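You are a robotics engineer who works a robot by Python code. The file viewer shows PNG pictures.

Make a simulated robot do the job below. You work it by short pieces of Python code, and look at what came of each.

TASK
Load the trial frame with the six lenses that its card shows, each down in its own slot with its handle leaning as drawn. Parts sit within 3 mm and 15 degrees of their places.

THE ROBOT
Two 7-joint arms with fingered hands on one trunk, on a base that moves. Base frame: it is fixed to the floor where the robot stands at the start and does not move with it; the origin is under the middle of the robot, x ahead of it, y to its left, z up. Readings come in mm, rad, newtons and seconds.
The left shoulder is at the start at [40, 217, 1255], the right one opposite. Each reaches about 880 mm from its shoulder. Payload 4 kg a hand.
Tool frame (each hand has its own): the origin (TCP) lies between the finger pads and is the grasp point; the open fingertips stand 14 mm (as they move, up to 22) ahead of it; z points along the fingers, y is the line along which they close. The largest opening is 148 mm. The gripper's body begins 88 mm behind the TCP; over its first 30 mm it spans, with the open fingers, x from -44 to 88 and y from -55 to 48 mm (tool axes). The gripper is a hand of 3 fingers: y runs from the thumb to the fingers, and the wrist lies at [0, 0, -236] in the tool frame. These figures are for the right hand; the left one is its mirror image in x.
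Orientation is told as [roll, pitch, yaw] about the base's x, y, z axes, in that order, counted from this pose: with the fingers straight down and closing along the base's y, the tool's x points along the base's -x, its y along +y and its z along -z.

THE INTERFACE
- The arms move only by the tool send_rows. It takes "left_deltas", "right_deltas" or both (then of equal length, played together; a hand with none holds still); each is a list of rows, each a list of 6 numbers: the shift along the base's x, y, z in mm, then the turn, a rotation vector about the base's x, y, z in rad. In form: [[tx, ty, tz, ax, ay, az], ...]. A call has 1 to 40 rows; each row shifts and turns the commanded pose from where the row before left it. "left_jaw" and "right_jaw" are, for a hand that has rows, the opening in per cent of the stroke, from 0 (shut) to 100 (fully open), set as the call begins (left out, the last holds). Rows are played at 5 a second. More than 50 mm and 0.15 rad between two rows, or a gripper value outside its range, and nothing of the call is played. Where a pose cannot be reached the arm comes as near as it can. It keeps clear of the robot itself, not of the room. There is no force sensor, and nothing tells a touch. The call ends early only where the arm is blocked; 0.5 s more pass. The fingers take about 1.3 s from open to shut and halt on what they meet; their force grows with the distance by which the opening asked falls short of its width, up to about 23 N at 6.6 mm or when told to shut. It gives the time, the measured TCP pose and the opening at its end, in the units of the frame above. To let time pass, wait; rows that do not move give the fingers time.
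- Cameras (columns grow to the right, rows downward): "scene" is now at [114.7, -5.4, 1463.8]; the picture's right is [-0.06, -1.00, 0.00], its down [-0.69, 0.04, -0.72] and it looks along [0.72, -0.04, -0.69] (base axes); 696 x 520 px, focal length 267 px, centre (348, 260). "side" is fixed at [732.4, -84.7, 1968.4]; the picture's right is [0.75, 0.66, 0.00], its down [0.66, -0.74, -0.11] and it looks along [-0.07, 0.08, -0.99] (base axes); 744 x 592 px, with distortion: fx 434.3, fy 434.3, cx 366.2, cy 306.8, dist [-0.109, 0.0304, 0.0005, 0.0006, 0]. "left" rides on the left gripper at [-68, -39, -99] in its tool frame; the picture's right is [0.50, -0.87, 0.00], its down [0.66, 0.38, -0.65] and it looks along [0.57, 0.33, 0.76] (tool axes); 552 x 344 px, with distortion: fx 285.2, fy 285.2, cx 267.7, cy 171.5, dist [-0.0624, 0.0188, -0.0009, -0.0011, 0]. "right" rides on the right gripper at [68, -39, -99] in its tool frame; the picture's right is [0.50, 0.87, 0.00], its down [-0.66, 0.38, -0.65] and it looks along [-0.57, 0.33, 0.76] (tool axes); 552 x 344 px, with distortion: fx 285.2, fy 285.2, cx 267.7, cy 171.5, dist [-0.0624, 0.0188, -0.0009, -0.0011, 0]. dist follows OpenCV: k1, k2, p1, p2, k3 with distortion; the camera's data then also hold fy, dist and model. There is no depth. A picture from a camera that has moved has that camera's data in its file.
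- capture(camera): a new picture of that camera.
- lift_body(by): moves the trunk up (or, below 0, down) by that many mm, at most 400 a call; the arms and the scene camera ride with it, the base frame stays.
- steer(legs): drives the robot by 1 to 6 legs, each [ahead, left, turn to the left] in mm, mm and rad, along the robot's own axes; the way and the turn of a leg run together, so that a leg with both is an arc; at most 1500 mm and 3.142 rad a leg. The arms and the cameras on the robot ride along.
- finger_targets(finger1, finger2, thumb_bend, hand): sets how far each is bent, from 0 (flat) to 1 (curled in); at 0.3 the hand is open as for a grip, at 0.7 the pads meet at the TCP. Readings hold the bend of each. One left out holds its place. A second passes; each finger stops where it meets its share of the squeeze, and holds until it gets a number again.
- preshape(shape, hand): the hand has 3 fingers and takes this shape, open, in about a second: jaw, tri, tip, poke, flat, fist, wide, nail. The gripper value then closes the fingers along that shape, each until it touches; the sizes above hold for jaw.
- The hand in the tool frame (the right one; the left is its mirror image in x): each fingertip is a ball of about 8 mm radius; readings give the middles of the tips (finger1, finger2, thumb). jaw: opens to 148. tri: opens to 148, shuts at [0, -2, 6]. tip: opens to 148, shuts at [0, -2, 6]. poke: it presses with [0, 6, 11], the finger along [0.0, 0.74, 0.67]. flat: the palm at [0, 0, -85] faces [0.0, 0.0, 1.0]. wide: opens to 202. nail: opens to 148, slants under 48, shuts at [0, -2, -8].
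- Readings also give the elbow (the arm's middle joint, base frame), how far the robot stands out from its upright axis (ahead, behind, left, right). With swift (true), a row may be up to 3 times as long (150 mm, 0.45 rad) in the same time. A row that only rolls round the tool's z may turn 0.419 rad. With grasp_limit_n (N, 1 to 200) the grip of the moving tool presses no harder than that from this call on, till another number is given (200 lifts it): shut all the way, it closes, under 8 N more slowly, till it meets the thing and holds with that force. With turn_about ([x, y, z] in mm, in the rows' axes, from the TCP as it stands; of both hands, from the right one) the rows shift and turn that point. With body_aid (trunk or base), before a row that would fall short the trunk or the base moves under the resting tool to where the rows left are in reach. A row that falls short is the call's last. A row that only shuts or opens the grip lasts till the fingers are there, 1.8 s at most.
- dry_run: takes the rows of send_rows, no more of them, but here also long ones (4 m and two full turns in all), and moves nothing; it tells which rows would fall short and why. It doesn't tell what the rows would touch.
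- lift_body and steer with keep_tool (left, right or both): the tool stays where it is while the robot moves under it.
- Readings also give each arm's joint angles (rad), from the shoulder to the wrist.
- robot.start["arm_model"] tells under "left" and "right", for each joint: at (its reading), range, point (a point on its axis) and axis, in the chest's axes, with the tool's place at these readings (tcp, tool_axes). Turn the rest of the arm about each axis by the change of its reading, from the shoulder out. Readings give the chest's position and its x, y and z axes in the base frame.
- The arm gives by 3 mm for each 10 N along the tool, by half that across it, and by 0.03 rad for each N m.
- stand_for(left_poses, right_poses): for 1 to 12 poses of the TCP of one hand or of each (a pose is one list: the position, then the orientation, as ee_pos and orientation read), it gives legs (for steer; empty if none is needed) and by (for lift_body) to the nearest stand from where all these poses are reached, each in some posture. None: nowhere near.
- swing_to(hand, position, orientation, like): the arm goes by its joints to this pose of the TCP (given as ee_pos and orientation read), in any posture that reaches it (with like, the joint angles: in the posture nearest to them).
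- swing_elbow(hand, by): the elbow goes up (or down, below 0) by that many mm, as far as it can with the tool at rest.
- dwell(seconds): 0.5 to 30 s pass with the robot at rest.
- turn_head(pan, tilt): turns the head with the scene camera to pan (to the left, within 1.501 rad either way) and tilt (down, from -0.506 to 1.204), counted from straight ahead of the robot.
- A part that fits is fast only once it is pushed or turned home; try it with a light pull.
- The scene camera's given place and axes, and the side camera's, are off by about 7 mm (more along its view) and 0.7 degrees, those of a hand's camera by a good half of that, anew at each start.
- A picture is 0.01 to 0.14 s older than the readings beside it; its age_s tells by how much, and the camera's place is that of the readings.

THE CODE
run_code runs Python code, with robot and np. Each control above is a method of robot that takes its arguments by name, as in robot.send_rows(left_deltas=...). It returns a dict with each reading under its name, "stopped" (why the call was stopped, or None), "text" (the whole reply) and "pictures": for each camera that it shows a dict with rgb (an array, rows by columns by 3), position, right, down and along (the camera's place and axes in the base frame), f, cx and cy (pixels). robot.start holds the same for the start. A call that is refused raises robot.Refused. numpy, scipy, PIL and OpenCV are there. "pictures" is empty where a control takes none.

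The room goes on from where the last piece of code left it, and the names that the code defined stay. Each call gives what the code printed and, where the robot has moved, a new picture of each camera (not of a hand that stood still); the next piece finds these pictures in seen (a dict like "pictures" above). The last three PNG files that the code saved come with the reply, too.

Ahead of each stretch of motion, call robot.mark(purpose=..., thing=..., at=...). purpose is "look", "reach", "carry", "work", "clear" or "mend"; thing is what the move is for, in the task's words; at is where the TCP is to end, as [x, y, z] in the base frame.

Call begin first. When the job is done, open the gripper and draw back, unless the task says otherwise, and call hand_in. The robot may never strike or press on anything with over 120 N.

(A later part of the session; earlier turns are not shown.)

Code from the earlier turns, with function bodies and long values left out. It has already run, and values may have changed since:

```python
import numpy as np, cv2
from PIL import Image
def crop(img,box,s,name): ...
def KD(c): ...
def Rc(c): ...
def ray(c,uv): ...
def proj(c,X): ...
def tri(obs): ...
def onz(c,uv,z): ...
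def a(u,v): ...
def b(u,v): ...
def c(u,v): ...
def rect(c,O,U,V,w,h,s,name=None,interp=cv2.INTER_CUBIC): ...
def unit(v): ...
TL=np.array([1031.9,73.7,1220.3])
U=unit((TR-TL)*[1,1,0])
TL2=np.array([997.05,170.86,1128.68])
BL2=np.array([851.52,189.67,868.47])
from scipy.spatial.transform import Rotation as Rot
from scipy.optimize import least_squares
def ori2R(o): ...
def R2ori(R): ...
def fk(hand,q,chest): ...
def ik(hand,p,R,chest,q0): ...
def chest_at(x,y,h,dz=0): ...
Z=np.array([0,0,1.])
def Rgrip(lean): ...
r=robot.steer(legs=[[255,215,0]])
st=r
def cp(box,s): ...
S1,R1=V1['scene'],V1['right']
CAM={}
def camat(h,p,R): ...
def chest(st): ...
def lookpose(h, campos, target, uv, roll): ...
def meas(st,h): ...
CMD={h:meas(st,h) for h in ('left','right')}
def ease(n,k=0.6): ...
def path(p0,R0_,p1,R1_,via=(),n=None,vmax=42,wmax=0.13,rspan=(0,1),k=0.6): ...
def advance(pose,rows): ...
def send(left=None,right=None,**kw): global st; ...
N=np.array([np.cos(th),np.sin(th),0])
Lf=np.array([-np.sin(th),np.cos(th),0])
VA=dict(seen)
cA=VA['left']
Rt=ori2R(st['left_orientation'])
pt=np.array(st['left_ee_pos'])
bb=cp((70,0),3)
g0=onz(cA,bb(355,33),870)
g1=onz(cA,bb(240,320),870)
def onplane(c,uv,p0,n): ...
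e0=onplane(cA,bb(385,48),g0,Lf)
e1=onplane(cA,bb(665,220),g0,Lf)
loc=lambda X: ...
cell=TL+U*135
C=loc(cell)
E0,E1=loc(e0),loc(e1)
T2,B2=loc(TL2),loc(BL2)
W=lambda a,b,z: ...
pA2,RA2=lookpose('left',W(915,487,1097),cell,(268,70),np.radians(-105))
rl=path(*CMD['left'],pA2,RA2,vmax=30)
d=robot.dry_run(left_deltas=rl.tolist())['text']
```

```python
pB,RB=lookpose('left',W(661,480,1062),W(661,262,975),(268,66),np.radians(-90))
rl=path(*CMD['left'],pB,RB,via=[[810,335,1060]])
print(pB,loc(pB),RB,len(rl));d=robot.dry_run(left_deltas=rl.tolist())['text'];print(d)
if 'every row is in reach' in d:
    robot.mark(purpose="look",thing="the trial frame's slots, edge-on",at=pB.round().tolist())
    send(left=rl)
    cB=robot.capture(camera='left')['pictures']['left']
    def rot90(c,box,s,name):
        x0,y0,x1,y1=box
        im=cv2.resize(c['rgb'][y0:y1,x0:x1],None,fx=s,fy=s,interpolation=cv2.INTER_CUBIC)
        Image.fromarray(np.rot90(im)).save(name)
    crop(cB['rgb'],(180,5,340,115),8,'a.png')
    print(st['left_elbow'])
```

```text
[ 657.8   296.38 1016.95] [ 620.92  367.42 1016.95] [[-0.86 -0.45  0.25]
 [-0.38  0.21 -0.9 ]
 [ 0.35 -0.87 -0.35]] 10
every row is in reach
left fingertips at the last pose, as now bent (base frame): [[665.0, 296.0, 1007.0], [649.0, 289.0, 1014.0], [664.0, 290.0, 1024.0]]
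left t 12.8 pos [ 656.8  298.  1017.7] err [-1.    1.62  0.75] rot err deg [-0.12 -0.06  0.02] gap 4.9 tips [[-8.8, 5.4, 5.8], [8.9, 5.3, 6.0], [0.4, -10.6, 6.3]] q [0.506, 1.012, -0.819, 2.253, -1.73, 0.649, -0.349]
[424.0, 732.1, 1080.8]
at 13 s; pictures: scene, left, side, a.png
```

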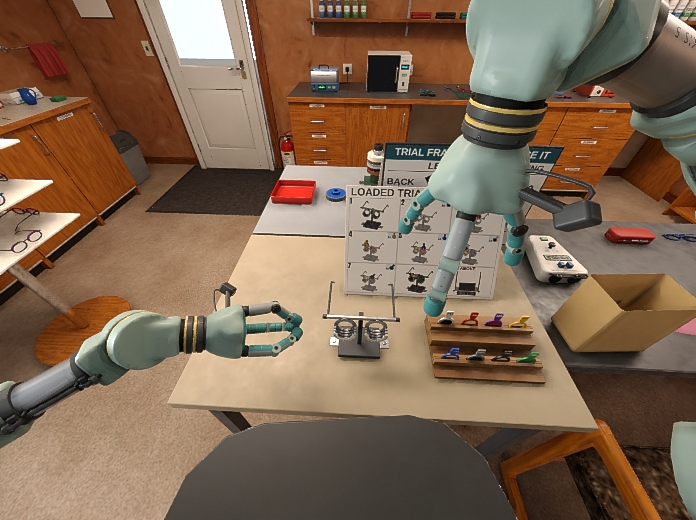

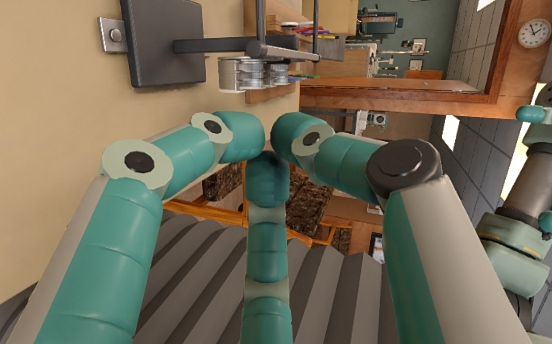

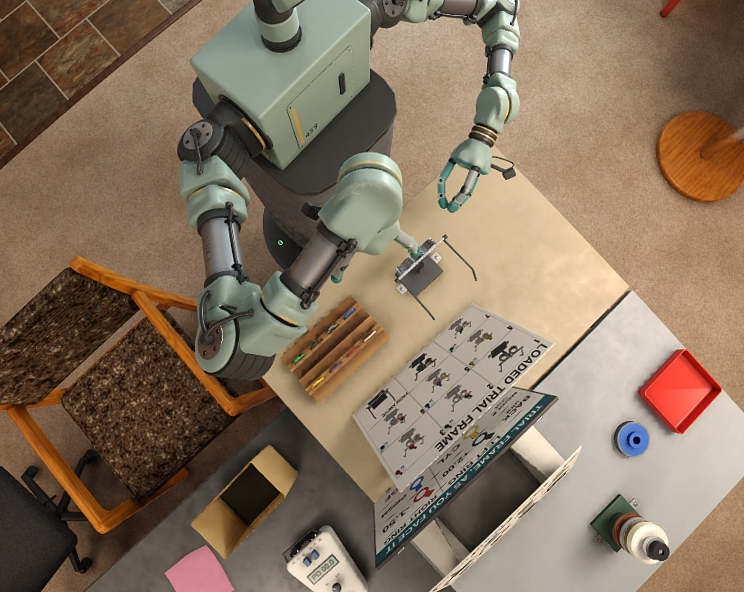

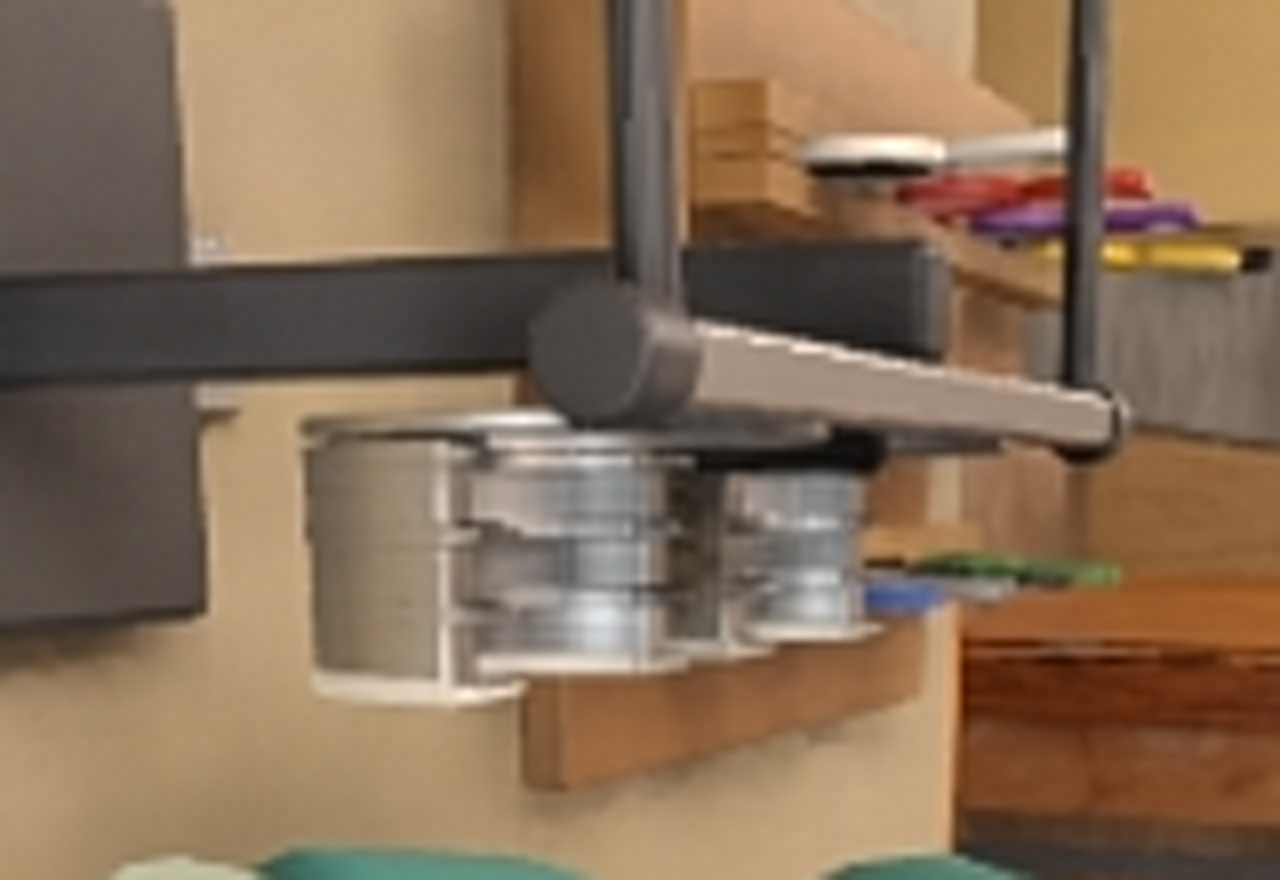

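```python
def grab(cam,n=4):
    cs=[robot.capture(camera=cam)['pictures'][cam] for i in range(n)]
    c=dict(cs[-1]);A=np.array([x['rgb'] for x in cs],float)
    c['rgb']=A.mean(0).round().astype(np.uint8);c['noise']=A.std(0).mean();c['pos_sd']=np.std([x['position'] for x in cs],0)
    return c
cB=grab('left',6);print(cB['noise'],cB['pos_sd'],loc(cB['position']))
def virt(c,target,up,w,h,s):
    # virtual camera at c's place, looking at target; w,h in mm at the target; s px per mm
    p=np.array(c['position']);d=np.array(target,float)-p;D=np.linalg.norm(d);d=d/D
    rr=unit(np.cross(d,up));dn=np.cross(d,rr)
    v=dict(position=p,right=rr,down=dn,along=d,f=s*D,cx=w*s/2,cy=h*s/2)
    uu,vv=np.meshgrid(np.arange(int(w*s)),np.arange(int(h*s)))
    X=p+d*D+((uu-v['cx'])/s)[...,None]*rr+((vv-v['cy'])/s)[...,None]*dn
    q=proj(c,X.reshape(-1,3)).reshape(uu.shape+(2,)).astype(np.float32)
    v['rgb']=cv2.remap(c['rgb'],q[...,0],q[...,1],cv2.INTER_LANCZOS4);return v
def save(im,name): Image.fromarray(im).save(name)
vB=virt(cB,W(661,262,968),Z,70,90,12);save(vB['rgb'],'a.png')
vR=virt(R1,W(661,238,955),N,170,90,7);save(vR['rgb'],'b.png')
S2=grab('scene',6)
vS=virt(S2,W(661,238,955),N,170,120,7);save(vS['rgb'],'c.png')
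```

```text
6.574617838031663 [0. 0. 0.] [ 660.16  479.38 1061.6 ]
at 13 s; pictures: a.png, b.png, c.png
```

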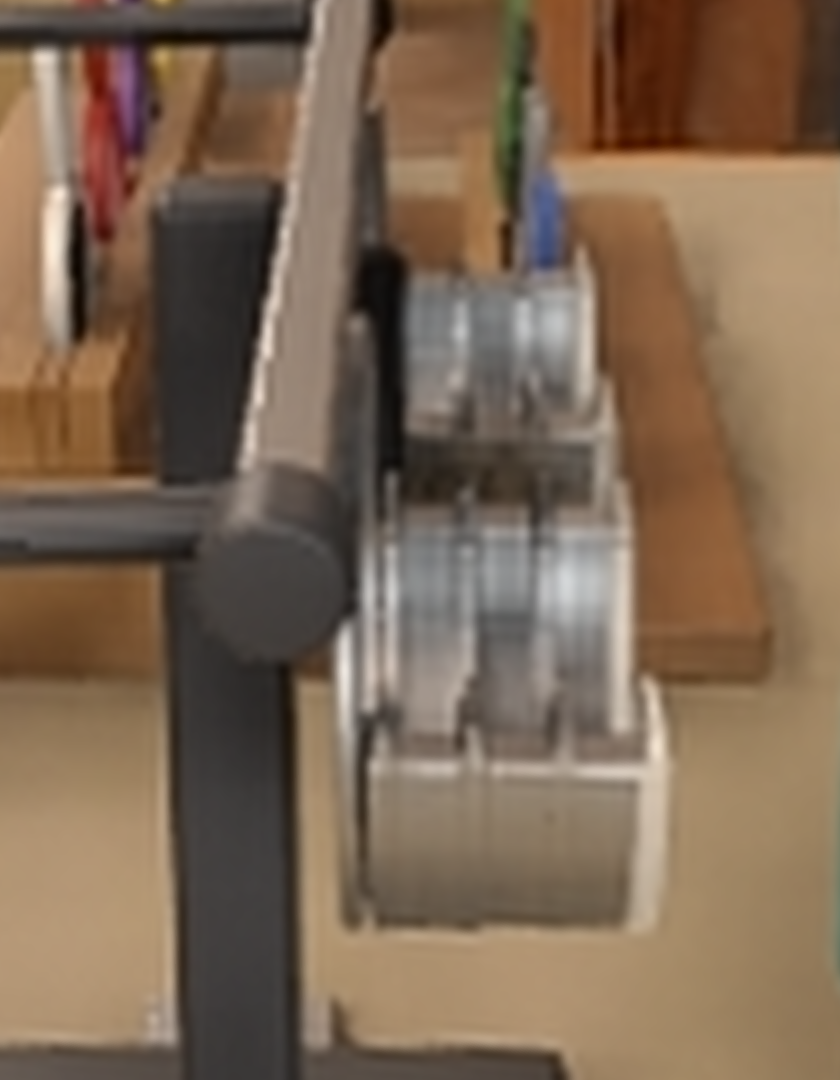

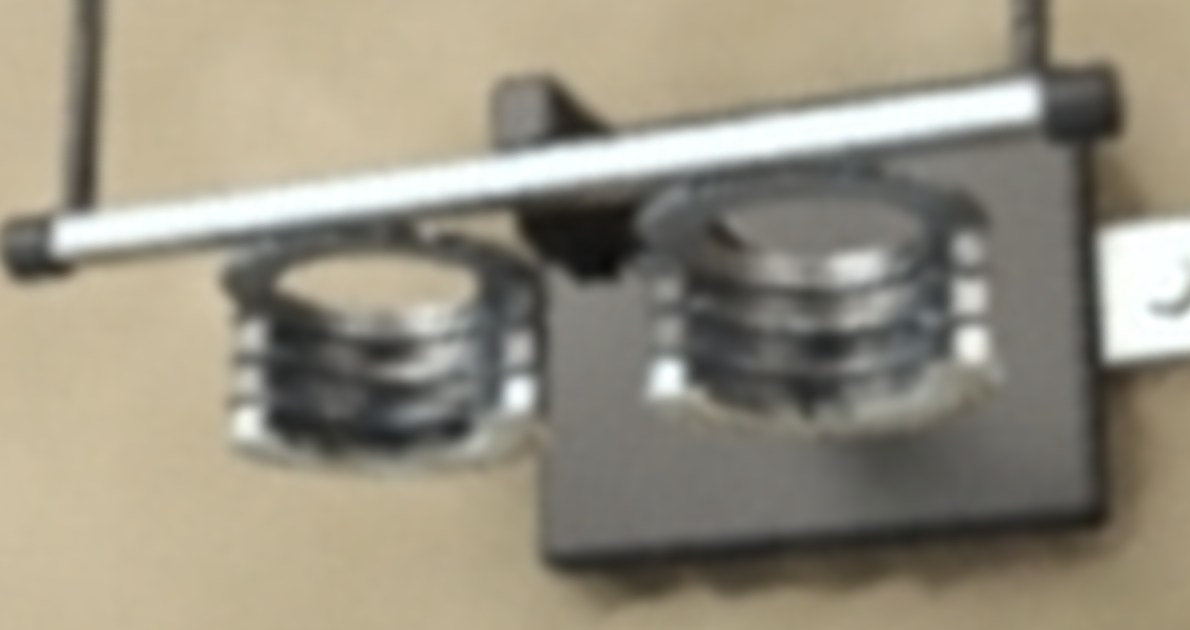

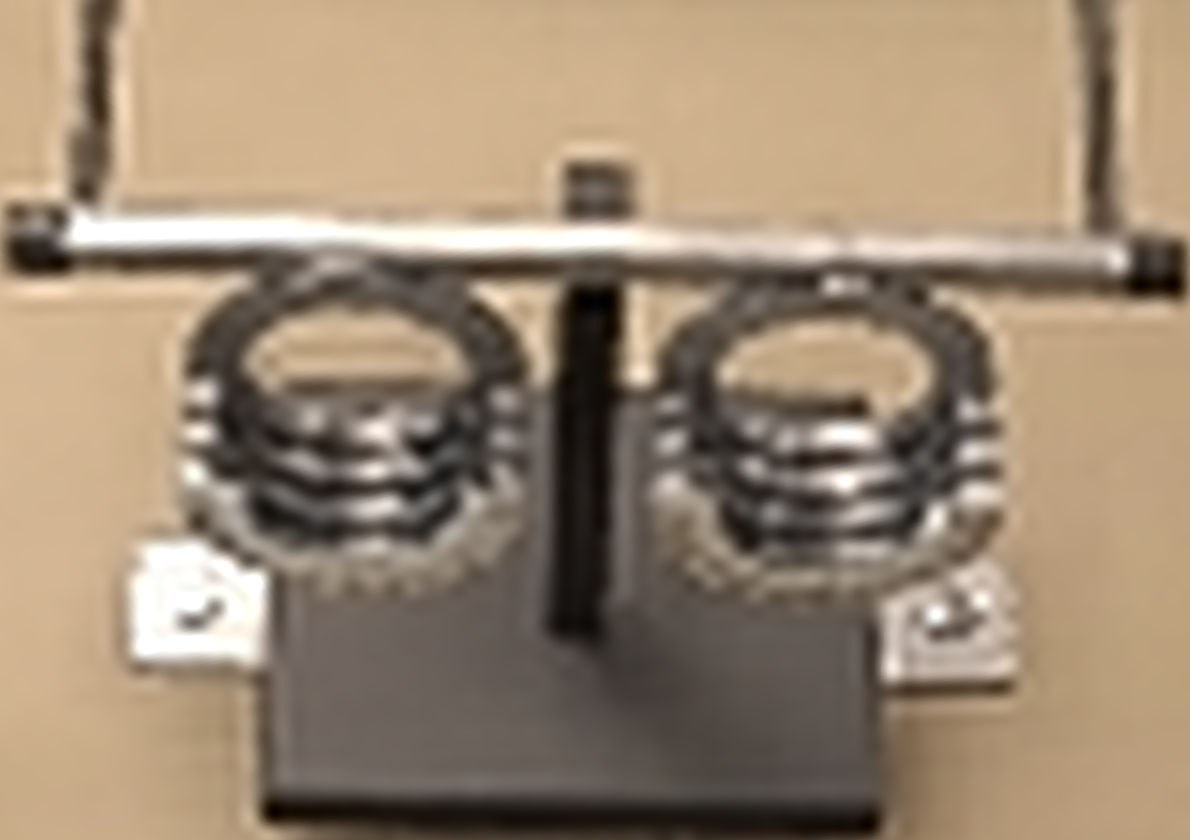

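```python
th=-0.115
N=np.array([np.cos(th),np.sin(th),0]); Lf=np.array([-np.sin(th),np.cos(th),0])
pH=np.array([638,-151,975.])
rr=path(*CMD['right'],pH,Rgrip(0),via=[[630,-145,1130]],rspan=(0,0.9))
d=robot.dry_run(right_deltas=rr.tolist())['text'];print(len(rr),d)
if 'every row is in reach' in d:
    robot.mark(purpose="reach",thing="the black +2.00 lens",at=pH.round().tolist())
    send(right=rr,right_jaw=20)
    H1=grab('right');sH1=st
    crop(H1['rgb'],(150,0,400,170),5,'a.png')
    Rt=ori2R(st['right_orientation']);pt=np.array(st['right_ee_pos']);print(Rt.T@(H1['position']-pt),st['right_bend'],st['left_ee_pos'],st['chest position'])
```

```text
17 every row is in reach
right fingertips at the last pose, as now bent (base frame): [[589.0, -217.0, 970.0], [605.0, -76.0, 970.0], [719.0, -161.0, 971.0]]
right t 16.7 pos [ 639.  -152.8  974.5] err [ 1.  -1.8 -0.5] rot err deg [ 0.15 -0.19 -0.1 ] gap 28.6 tips [[19.8, 11.1, 5.8], [-19.5, 11.0, 5.9], [0.6, -23.1, 6.8]] q [1.541, 1.271, -1.686, 2.131, -2.197, 1.745, 0.438]
[ 68.46 -39.88 -99.19] [0.62, 0.62, 0.62] [656.3, 295.6, 1017.0] [262.8, 215.9, 1254.9]
at 17 s; pictures: scene, right, side, a.png
```

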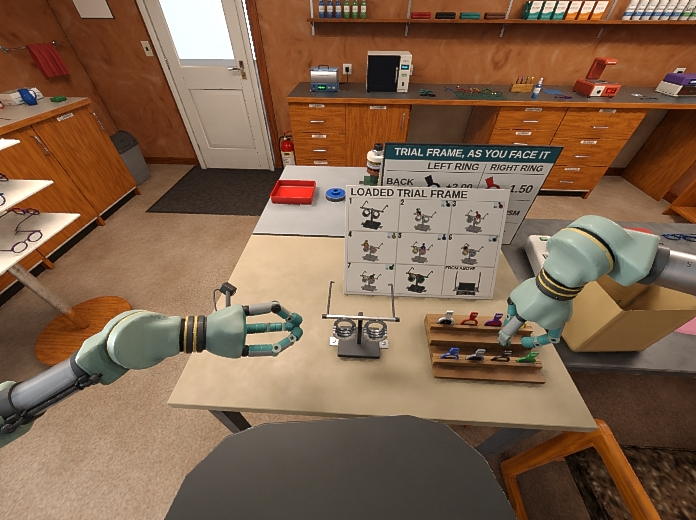

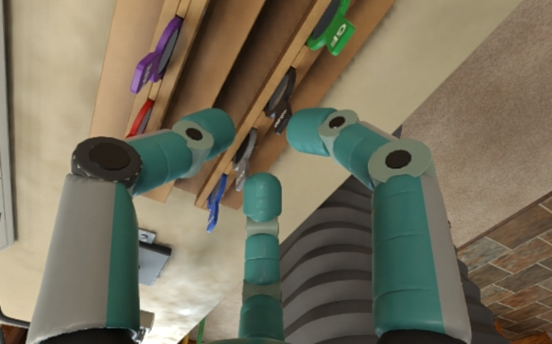

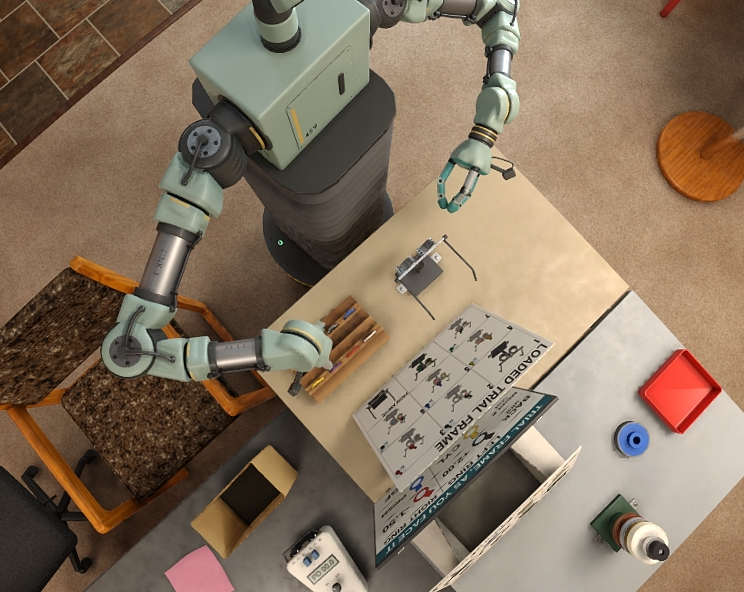

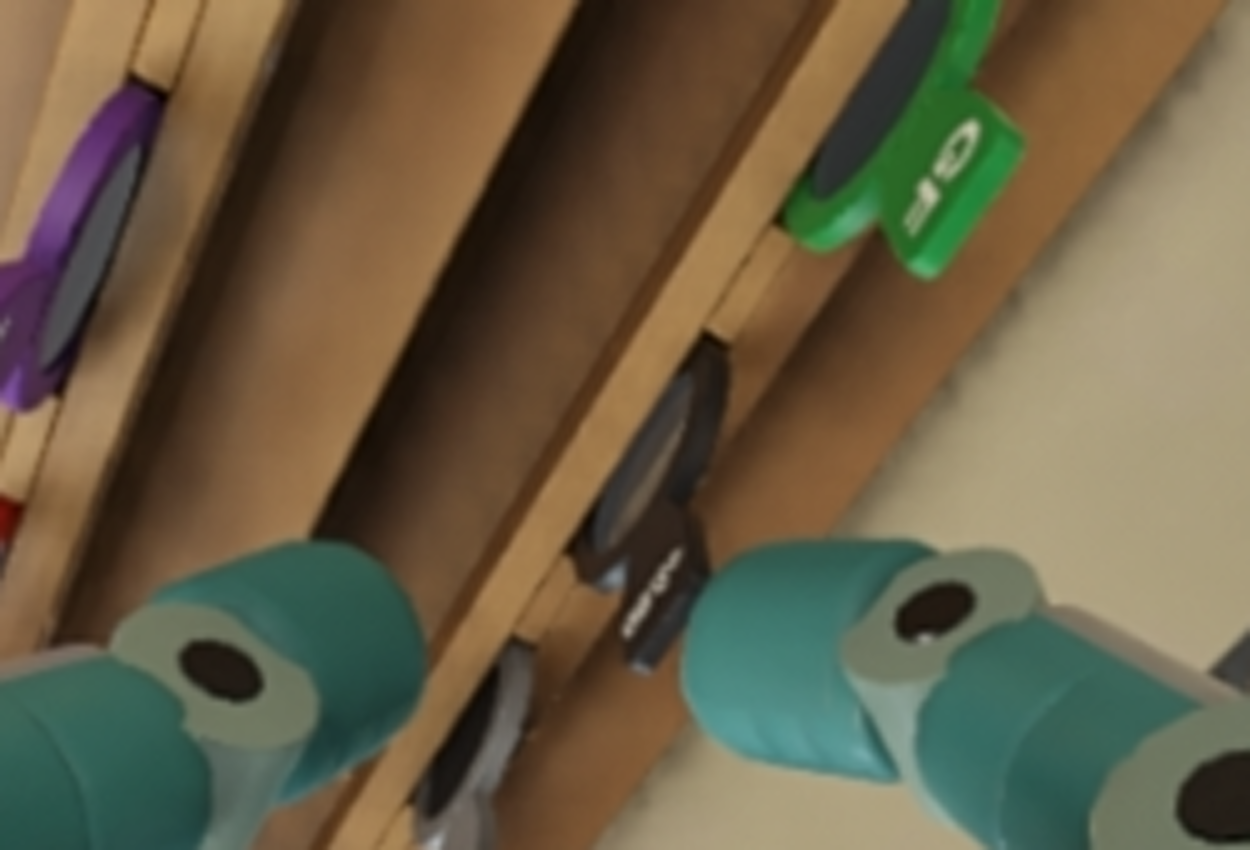

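```python
L1=grab('left');S3=grab('scene')
print(loc(L1['position']),loc(H1['position']))
def grid(im,step=100):
    im=im.copy()
    for x in range(0,im.shape[1],step): cv2.line(im,(x,0),(x,8),(255,255,0),1);cv2.putText(im,str(x),(x+2,20),0,0.4,(255,255,0),1)
    for y in range(0,im.shape[0],step): cv2.line(im,(0,y),(8,y),(255,255,0),1);cv2.putText(im,str(y),(10,y+4),0,0.4,(255,255,0),1)
    return im
def gam(im,g=0.7): return (255*(im/255.)**g).astype(np.uint8)
vL=virt(L1,[638,-151,945],Z,140,160,6);save(grid(vL['rgb']),'a.png')
im=cv2.resize(H1['rgb'][0:150,240:370],None,fx=8,fy=8,interpolation=cv2.INTER_CUBIC);save(grid(gam(im)),'b.png')
crop(S3['rgb'],(420,295,560,390),8,'c.png')
```

```text
[ 657.31  480.5  1062.3 ] [ 691.77 -147.29 1073.6 ]
at 17 s; pictures: a.png, b.png, c.png
```

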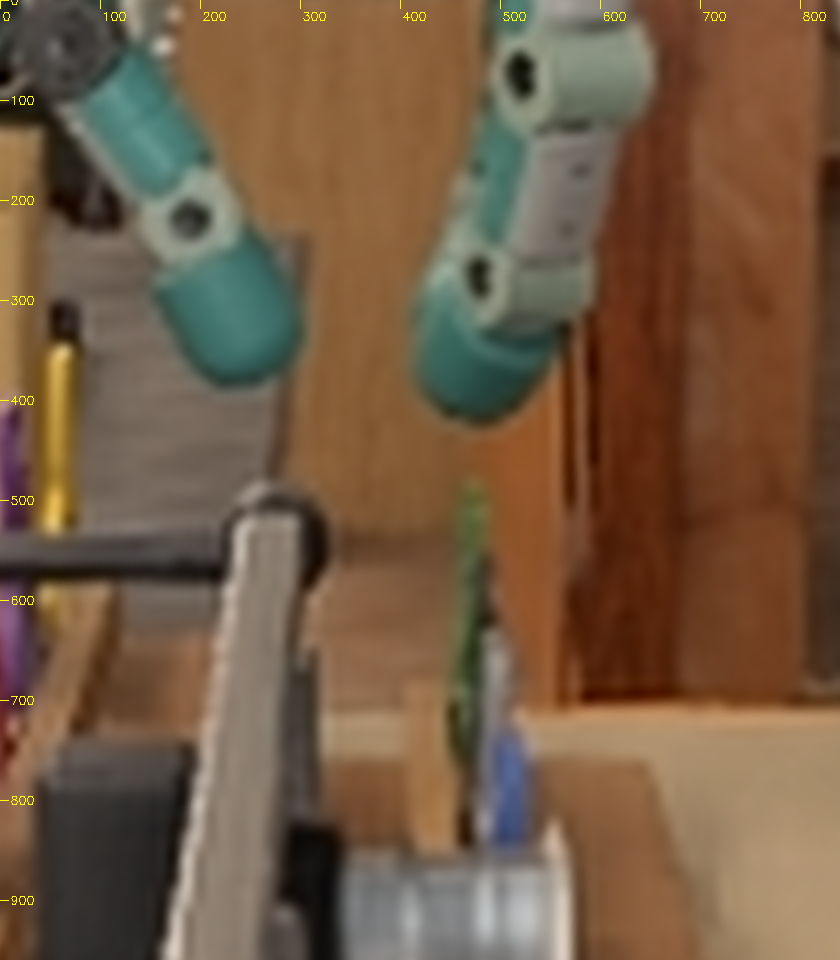

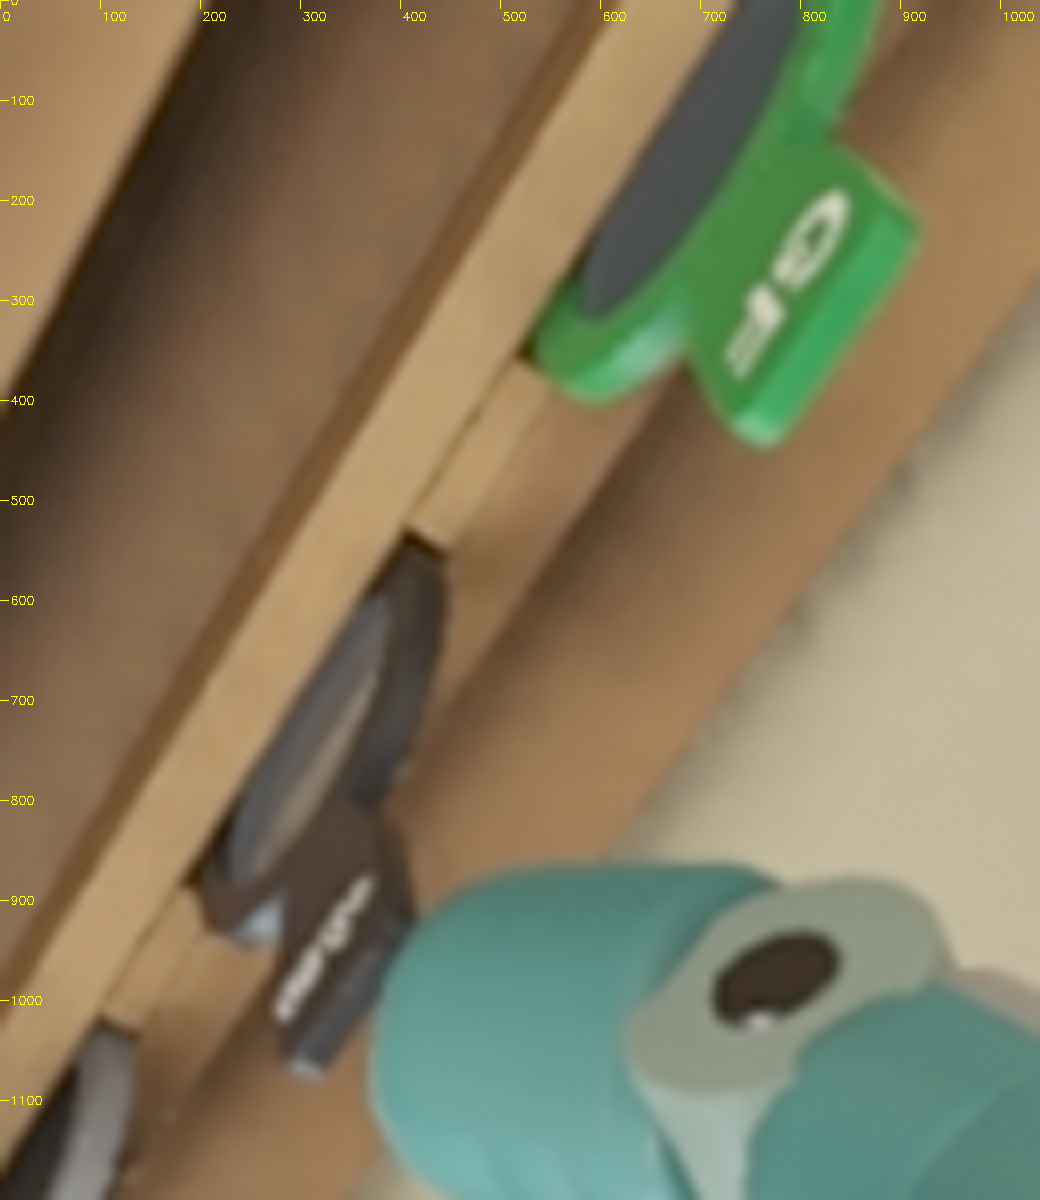

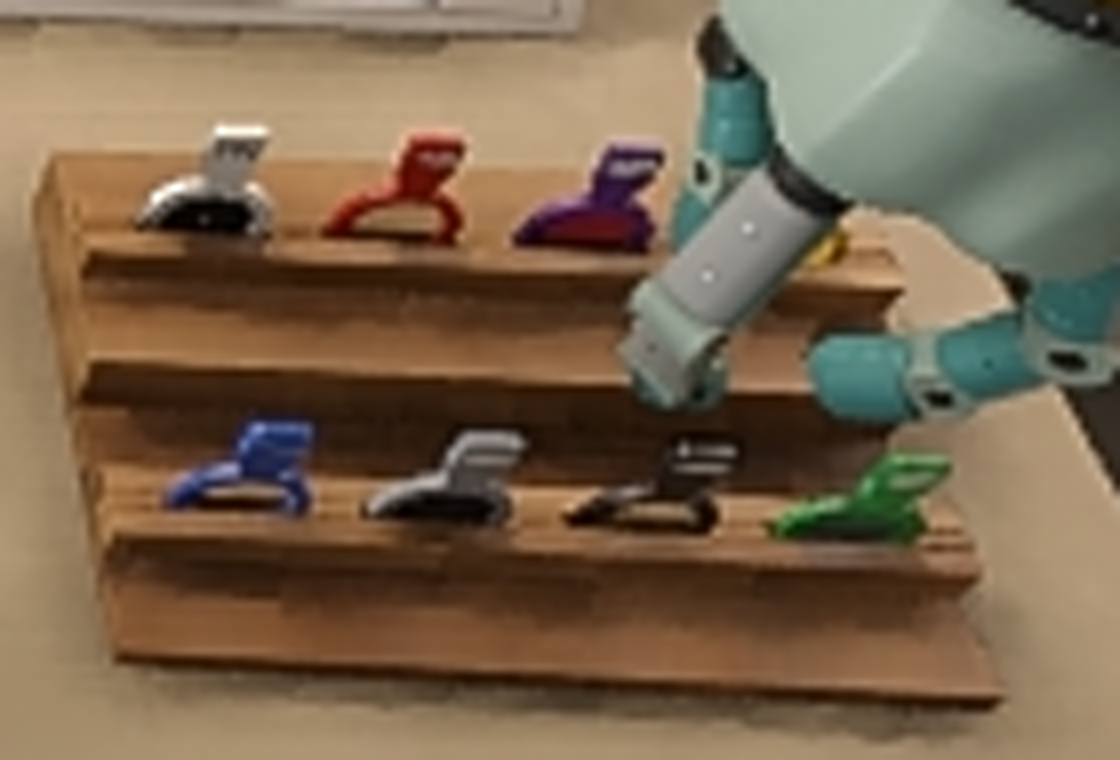

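```python
def mosaic(items,name,s=8,half=22,cols=3):
    tiles=[]
    for c,uv,marks in items:
        x0,y0=int(round(uv[0]))-half,int(round(uv[1]))-half
        im=cv2.copyMakeBorder(c['rgb'],200,200,200,200,cv2.BORDER_CONSTANT)[y0+200:y0+200+2*half,x0+200:x0+200+2*half]
        im=cv2.resize(im,None,fx=s,fy=s,interpolation=cv2.INTER_CUBIC).copy()
        for m in marks:
            q=((np.array(m[:2])-[x0,y0]+.5)*s-.5)
            rad=m[2]*s if len(m)>2 else 2
            cv2.circle(im,(int(round(q[0]*16)),int(round(q[1]*16))),int(rad*16),(255,0,255),1,cv2.LINE_AA,4)
        cv2.putText(im,f"{x0},{y0}",(3,14),0,0.5,(255,255,0),1)
        tiles.append(im)
    while len(tiles)%cols: tiles.append(tiles[0]*0)
    save(np.vstack([np.hstack(tiles[i:i+cols]) for i in range(0,len(tiles),cols)]),name)
def tipsW(s,h):
    p,R=meas(s,h);return p+np.array(s[h+'_fingertips'])@R.T
# camera in tool frame as a pseudo camera
MOUNT={h:[np.array([68.*(1 if h=='right' else -1),-39.3,-99.3]),CAM[h][1]] for h in CAM}
def toolcam(c,h,m=None):
    m=m or MOUNT[h];d=dict(c);d['position']=m[0];d['right'],d['down'],d['along']=m[1];return d
items=[]
for c_,s_ in ((R1,r),(H1,sH1)):
    tc=toolcam(c_,'right')
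    for t in s_['right_fingertips']:
        uv=proj(tc,t);D=np.linalg.norm(np.array(t)-tc['position']);zc=(np.array(t)-tc['position'])@tc['along']
        items.append((c_,uv,[(*uv,8*285/zc),uv]));print(t,uv,D)
mosaic(items,'a.png',s=4,half=48)
```

```text
[70.8, 41.1, 6.1] [455.2   65.69] 132.59396668023774
[-71.0, 41.2, 5.4] [267.98 254.01] 191.73768539335194
[0.0, -82.3, 6.1] [78.5  64.13] 132.59773753725966
[19.8, 11.1, 5.8] [312.81 130.63] 126.1325096872333
[-19.5, 11.0, 5.9] [267.35 187.12] 145.78539021452048
[0.6, -23.1, 6.8] [222.53 128.38] 126.73756349243897
at 17 s; pictures: a.png
```

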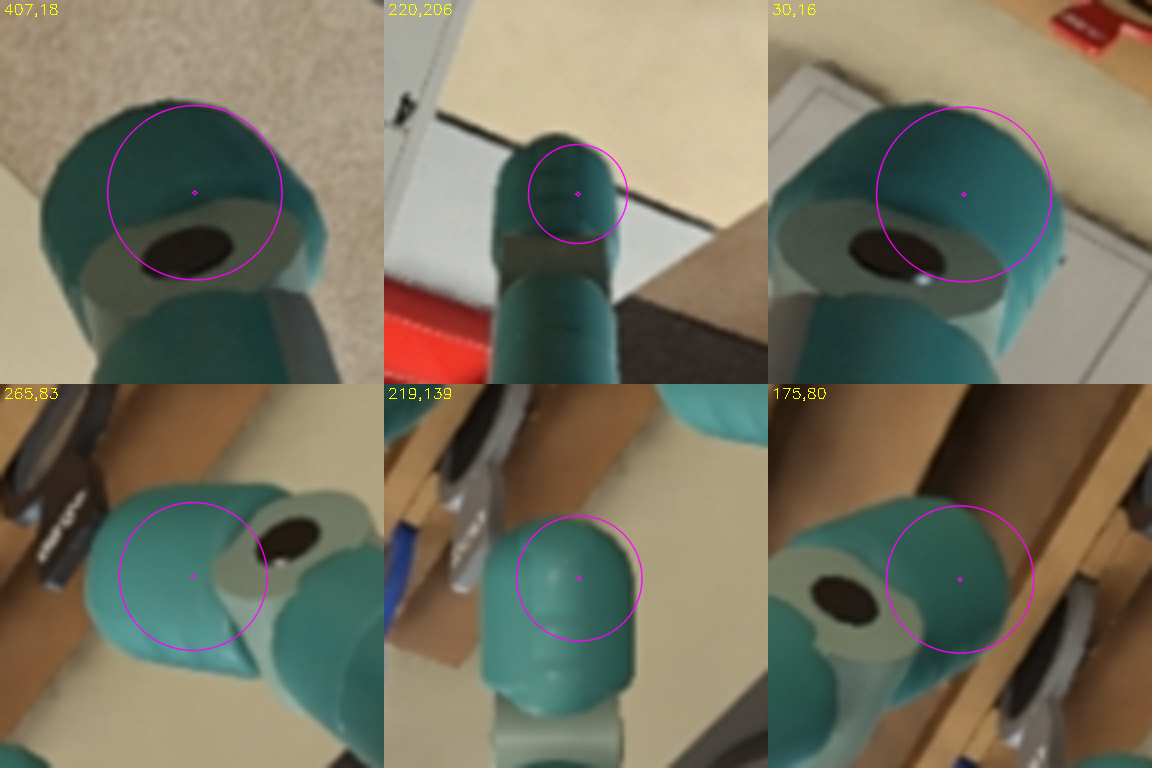

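```python
from scipy.ndimage import map_coordinates
def tealness(im):
    f=im.astype(float)+4; return ((f[...,1]+f[...,2])/2-f[...,0])/(f.sum(-1)/3)
def outline(c,uv,angs,rmin=5,rmax=32):
    T=tealness(c['rgb']);out=[]
    f=c['rgb'].astype(float)
    for a_ in np.radians(angs):
        rs=np.arange(rmin,rmax,0.1);P_=uv+np.c_[np.cos(a_)*rs,-np.sin(a_)*rs]
        t=map_coordinates(T,[P_[:,1],P_[:,0]],order=1)
        i=np.argmax(t<0.05)
        if i<25 or i+25>=len(rs): continue
        col=np.array([map_coordinates(f[...,k],[P_[:,1],P_[:,0]],order=1) for k in range(3)]).T
        ci,co=col[i-25],col[i+20];w=(col-ci)@(co-ci)/((co-ci)@(co-ci))
        j=i-25+np.argmax(w[i-25:]>0.5);out.append(P_[j])
    return np.array(out)
TIPOBS=[];items=[]
for c_,s_,rngs in ((R1,r,[(70,120),(50,130),(60,110)]),(H1,sH1,[(120,230),(30,150),(-50,60)])):
    tc=toolcam(c_,'right')
    for t,rg_ in zip(s_['right_fingertips'],rngs):
        uv=proj(tc,t)+[-6,0];o=outline(c_,uv,np.linspace(*rg_,9));TIPOBS.append((c_,np.array(t),o));items.append((c_,uv,list(o)))
def mount(h,x): return [MOUNT0[h][0]+x[:3],Rot.from_rotvec(x[3:6]).as_matrix()@MOUNT0[h][1]]
MOUNT0={h:list(MOUNT[h]) for h in MOUNT}
def tipres(x,rad):
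    m=mount('right',x);res=[]
    for c_,t,o in TIPOBS:
        d=ray(toolcam(c_,'right',m),o);v=t-m[0]
        res+=list(np.linalg.norm(np.cross(d,v),axis=1)-rad)
    return np.array(res)
s=least_squares(lambda x:np.r_[tipres(x,x[6])/0.5,x[:3]/3,x[3:6]/0.006],np.r_[np.zeros(6),8.])
print(s.x[:3],np.degrees(s.x[3:6]),s.x[6],tipres(s.x,s.x[6]).reshape(-1).round(1))
mosaic(items,'a.png',s=4,half=48)
```

```text
[ 2.89  1.65 -0.04] [ 0.44 -0.2  -0.01] 8.764633572933839 [ 0.1  0.   0.1  0.1  0.1 -0.   0.   0.2  0.2  0.1 -0.   0.1  0.2  0.3  0.2  0.1  0.1  1.3  0.4  0.4  0.2  0.1  0.   0.   0.1 -0.1 -0.3  0.7  0.5  0.1 -0.3
 -0.5 -0.3 -0.1 -0.  -0.1  0.9  0.3 -0.1 -0.8 -0.9 -1.1 -1.  -0.6  0.5  0.4  0.2  0.1 -0.3 -0.5 -0.5 -0.4 -0.5 -0.1]
at 17 s; pictures: a.png
```

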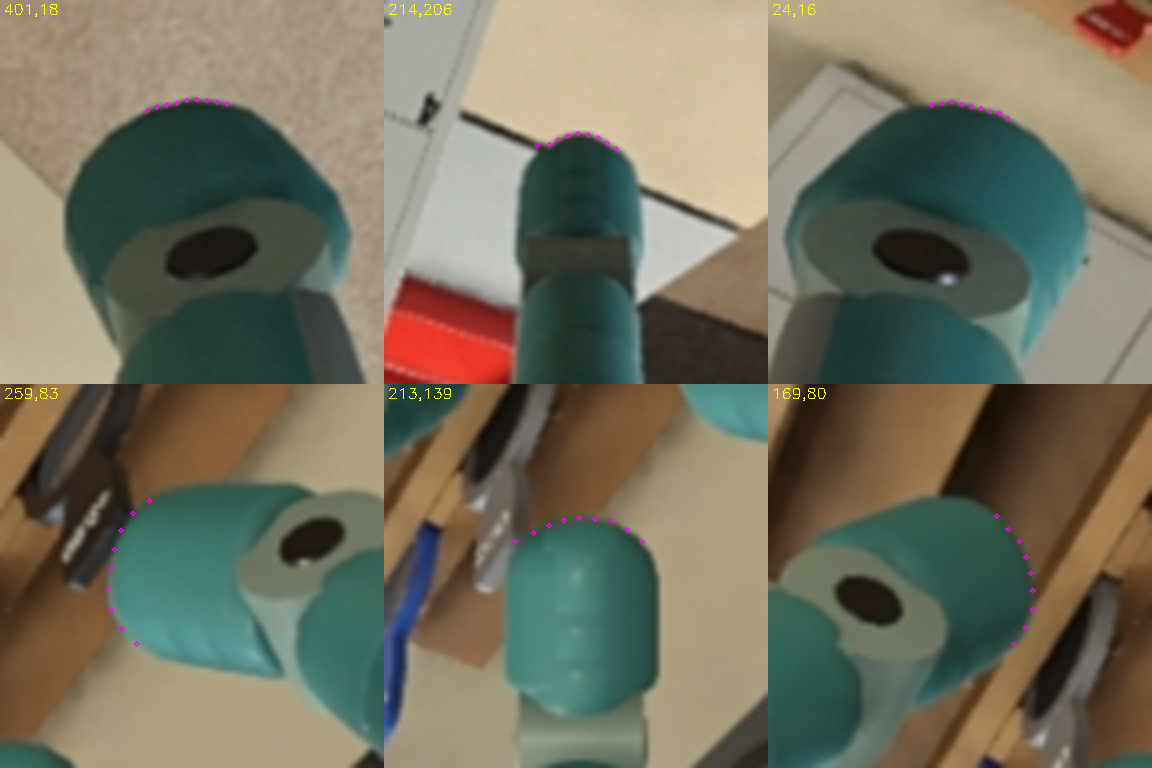

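```python
def gcrop(c,box,s,name,g=0.8):
    x0,y0,x1,y1=box
    save(grid(gam(cv2.resize(c['rgb'][y0:y1,x0:x1],None,fx=s,fy=s,interpolation=cv2.INTER_CUBIC),g)),name)
gcrop(H1,(120,0,280,110),7,'a.png')
gcrop(H1,(130,140,270,295),7,'b.png')
gcrop(L1,(90,0,350,110),5,'c.png')
```

```text
at 17 s; pictures: a.png, b.png, c.png
```

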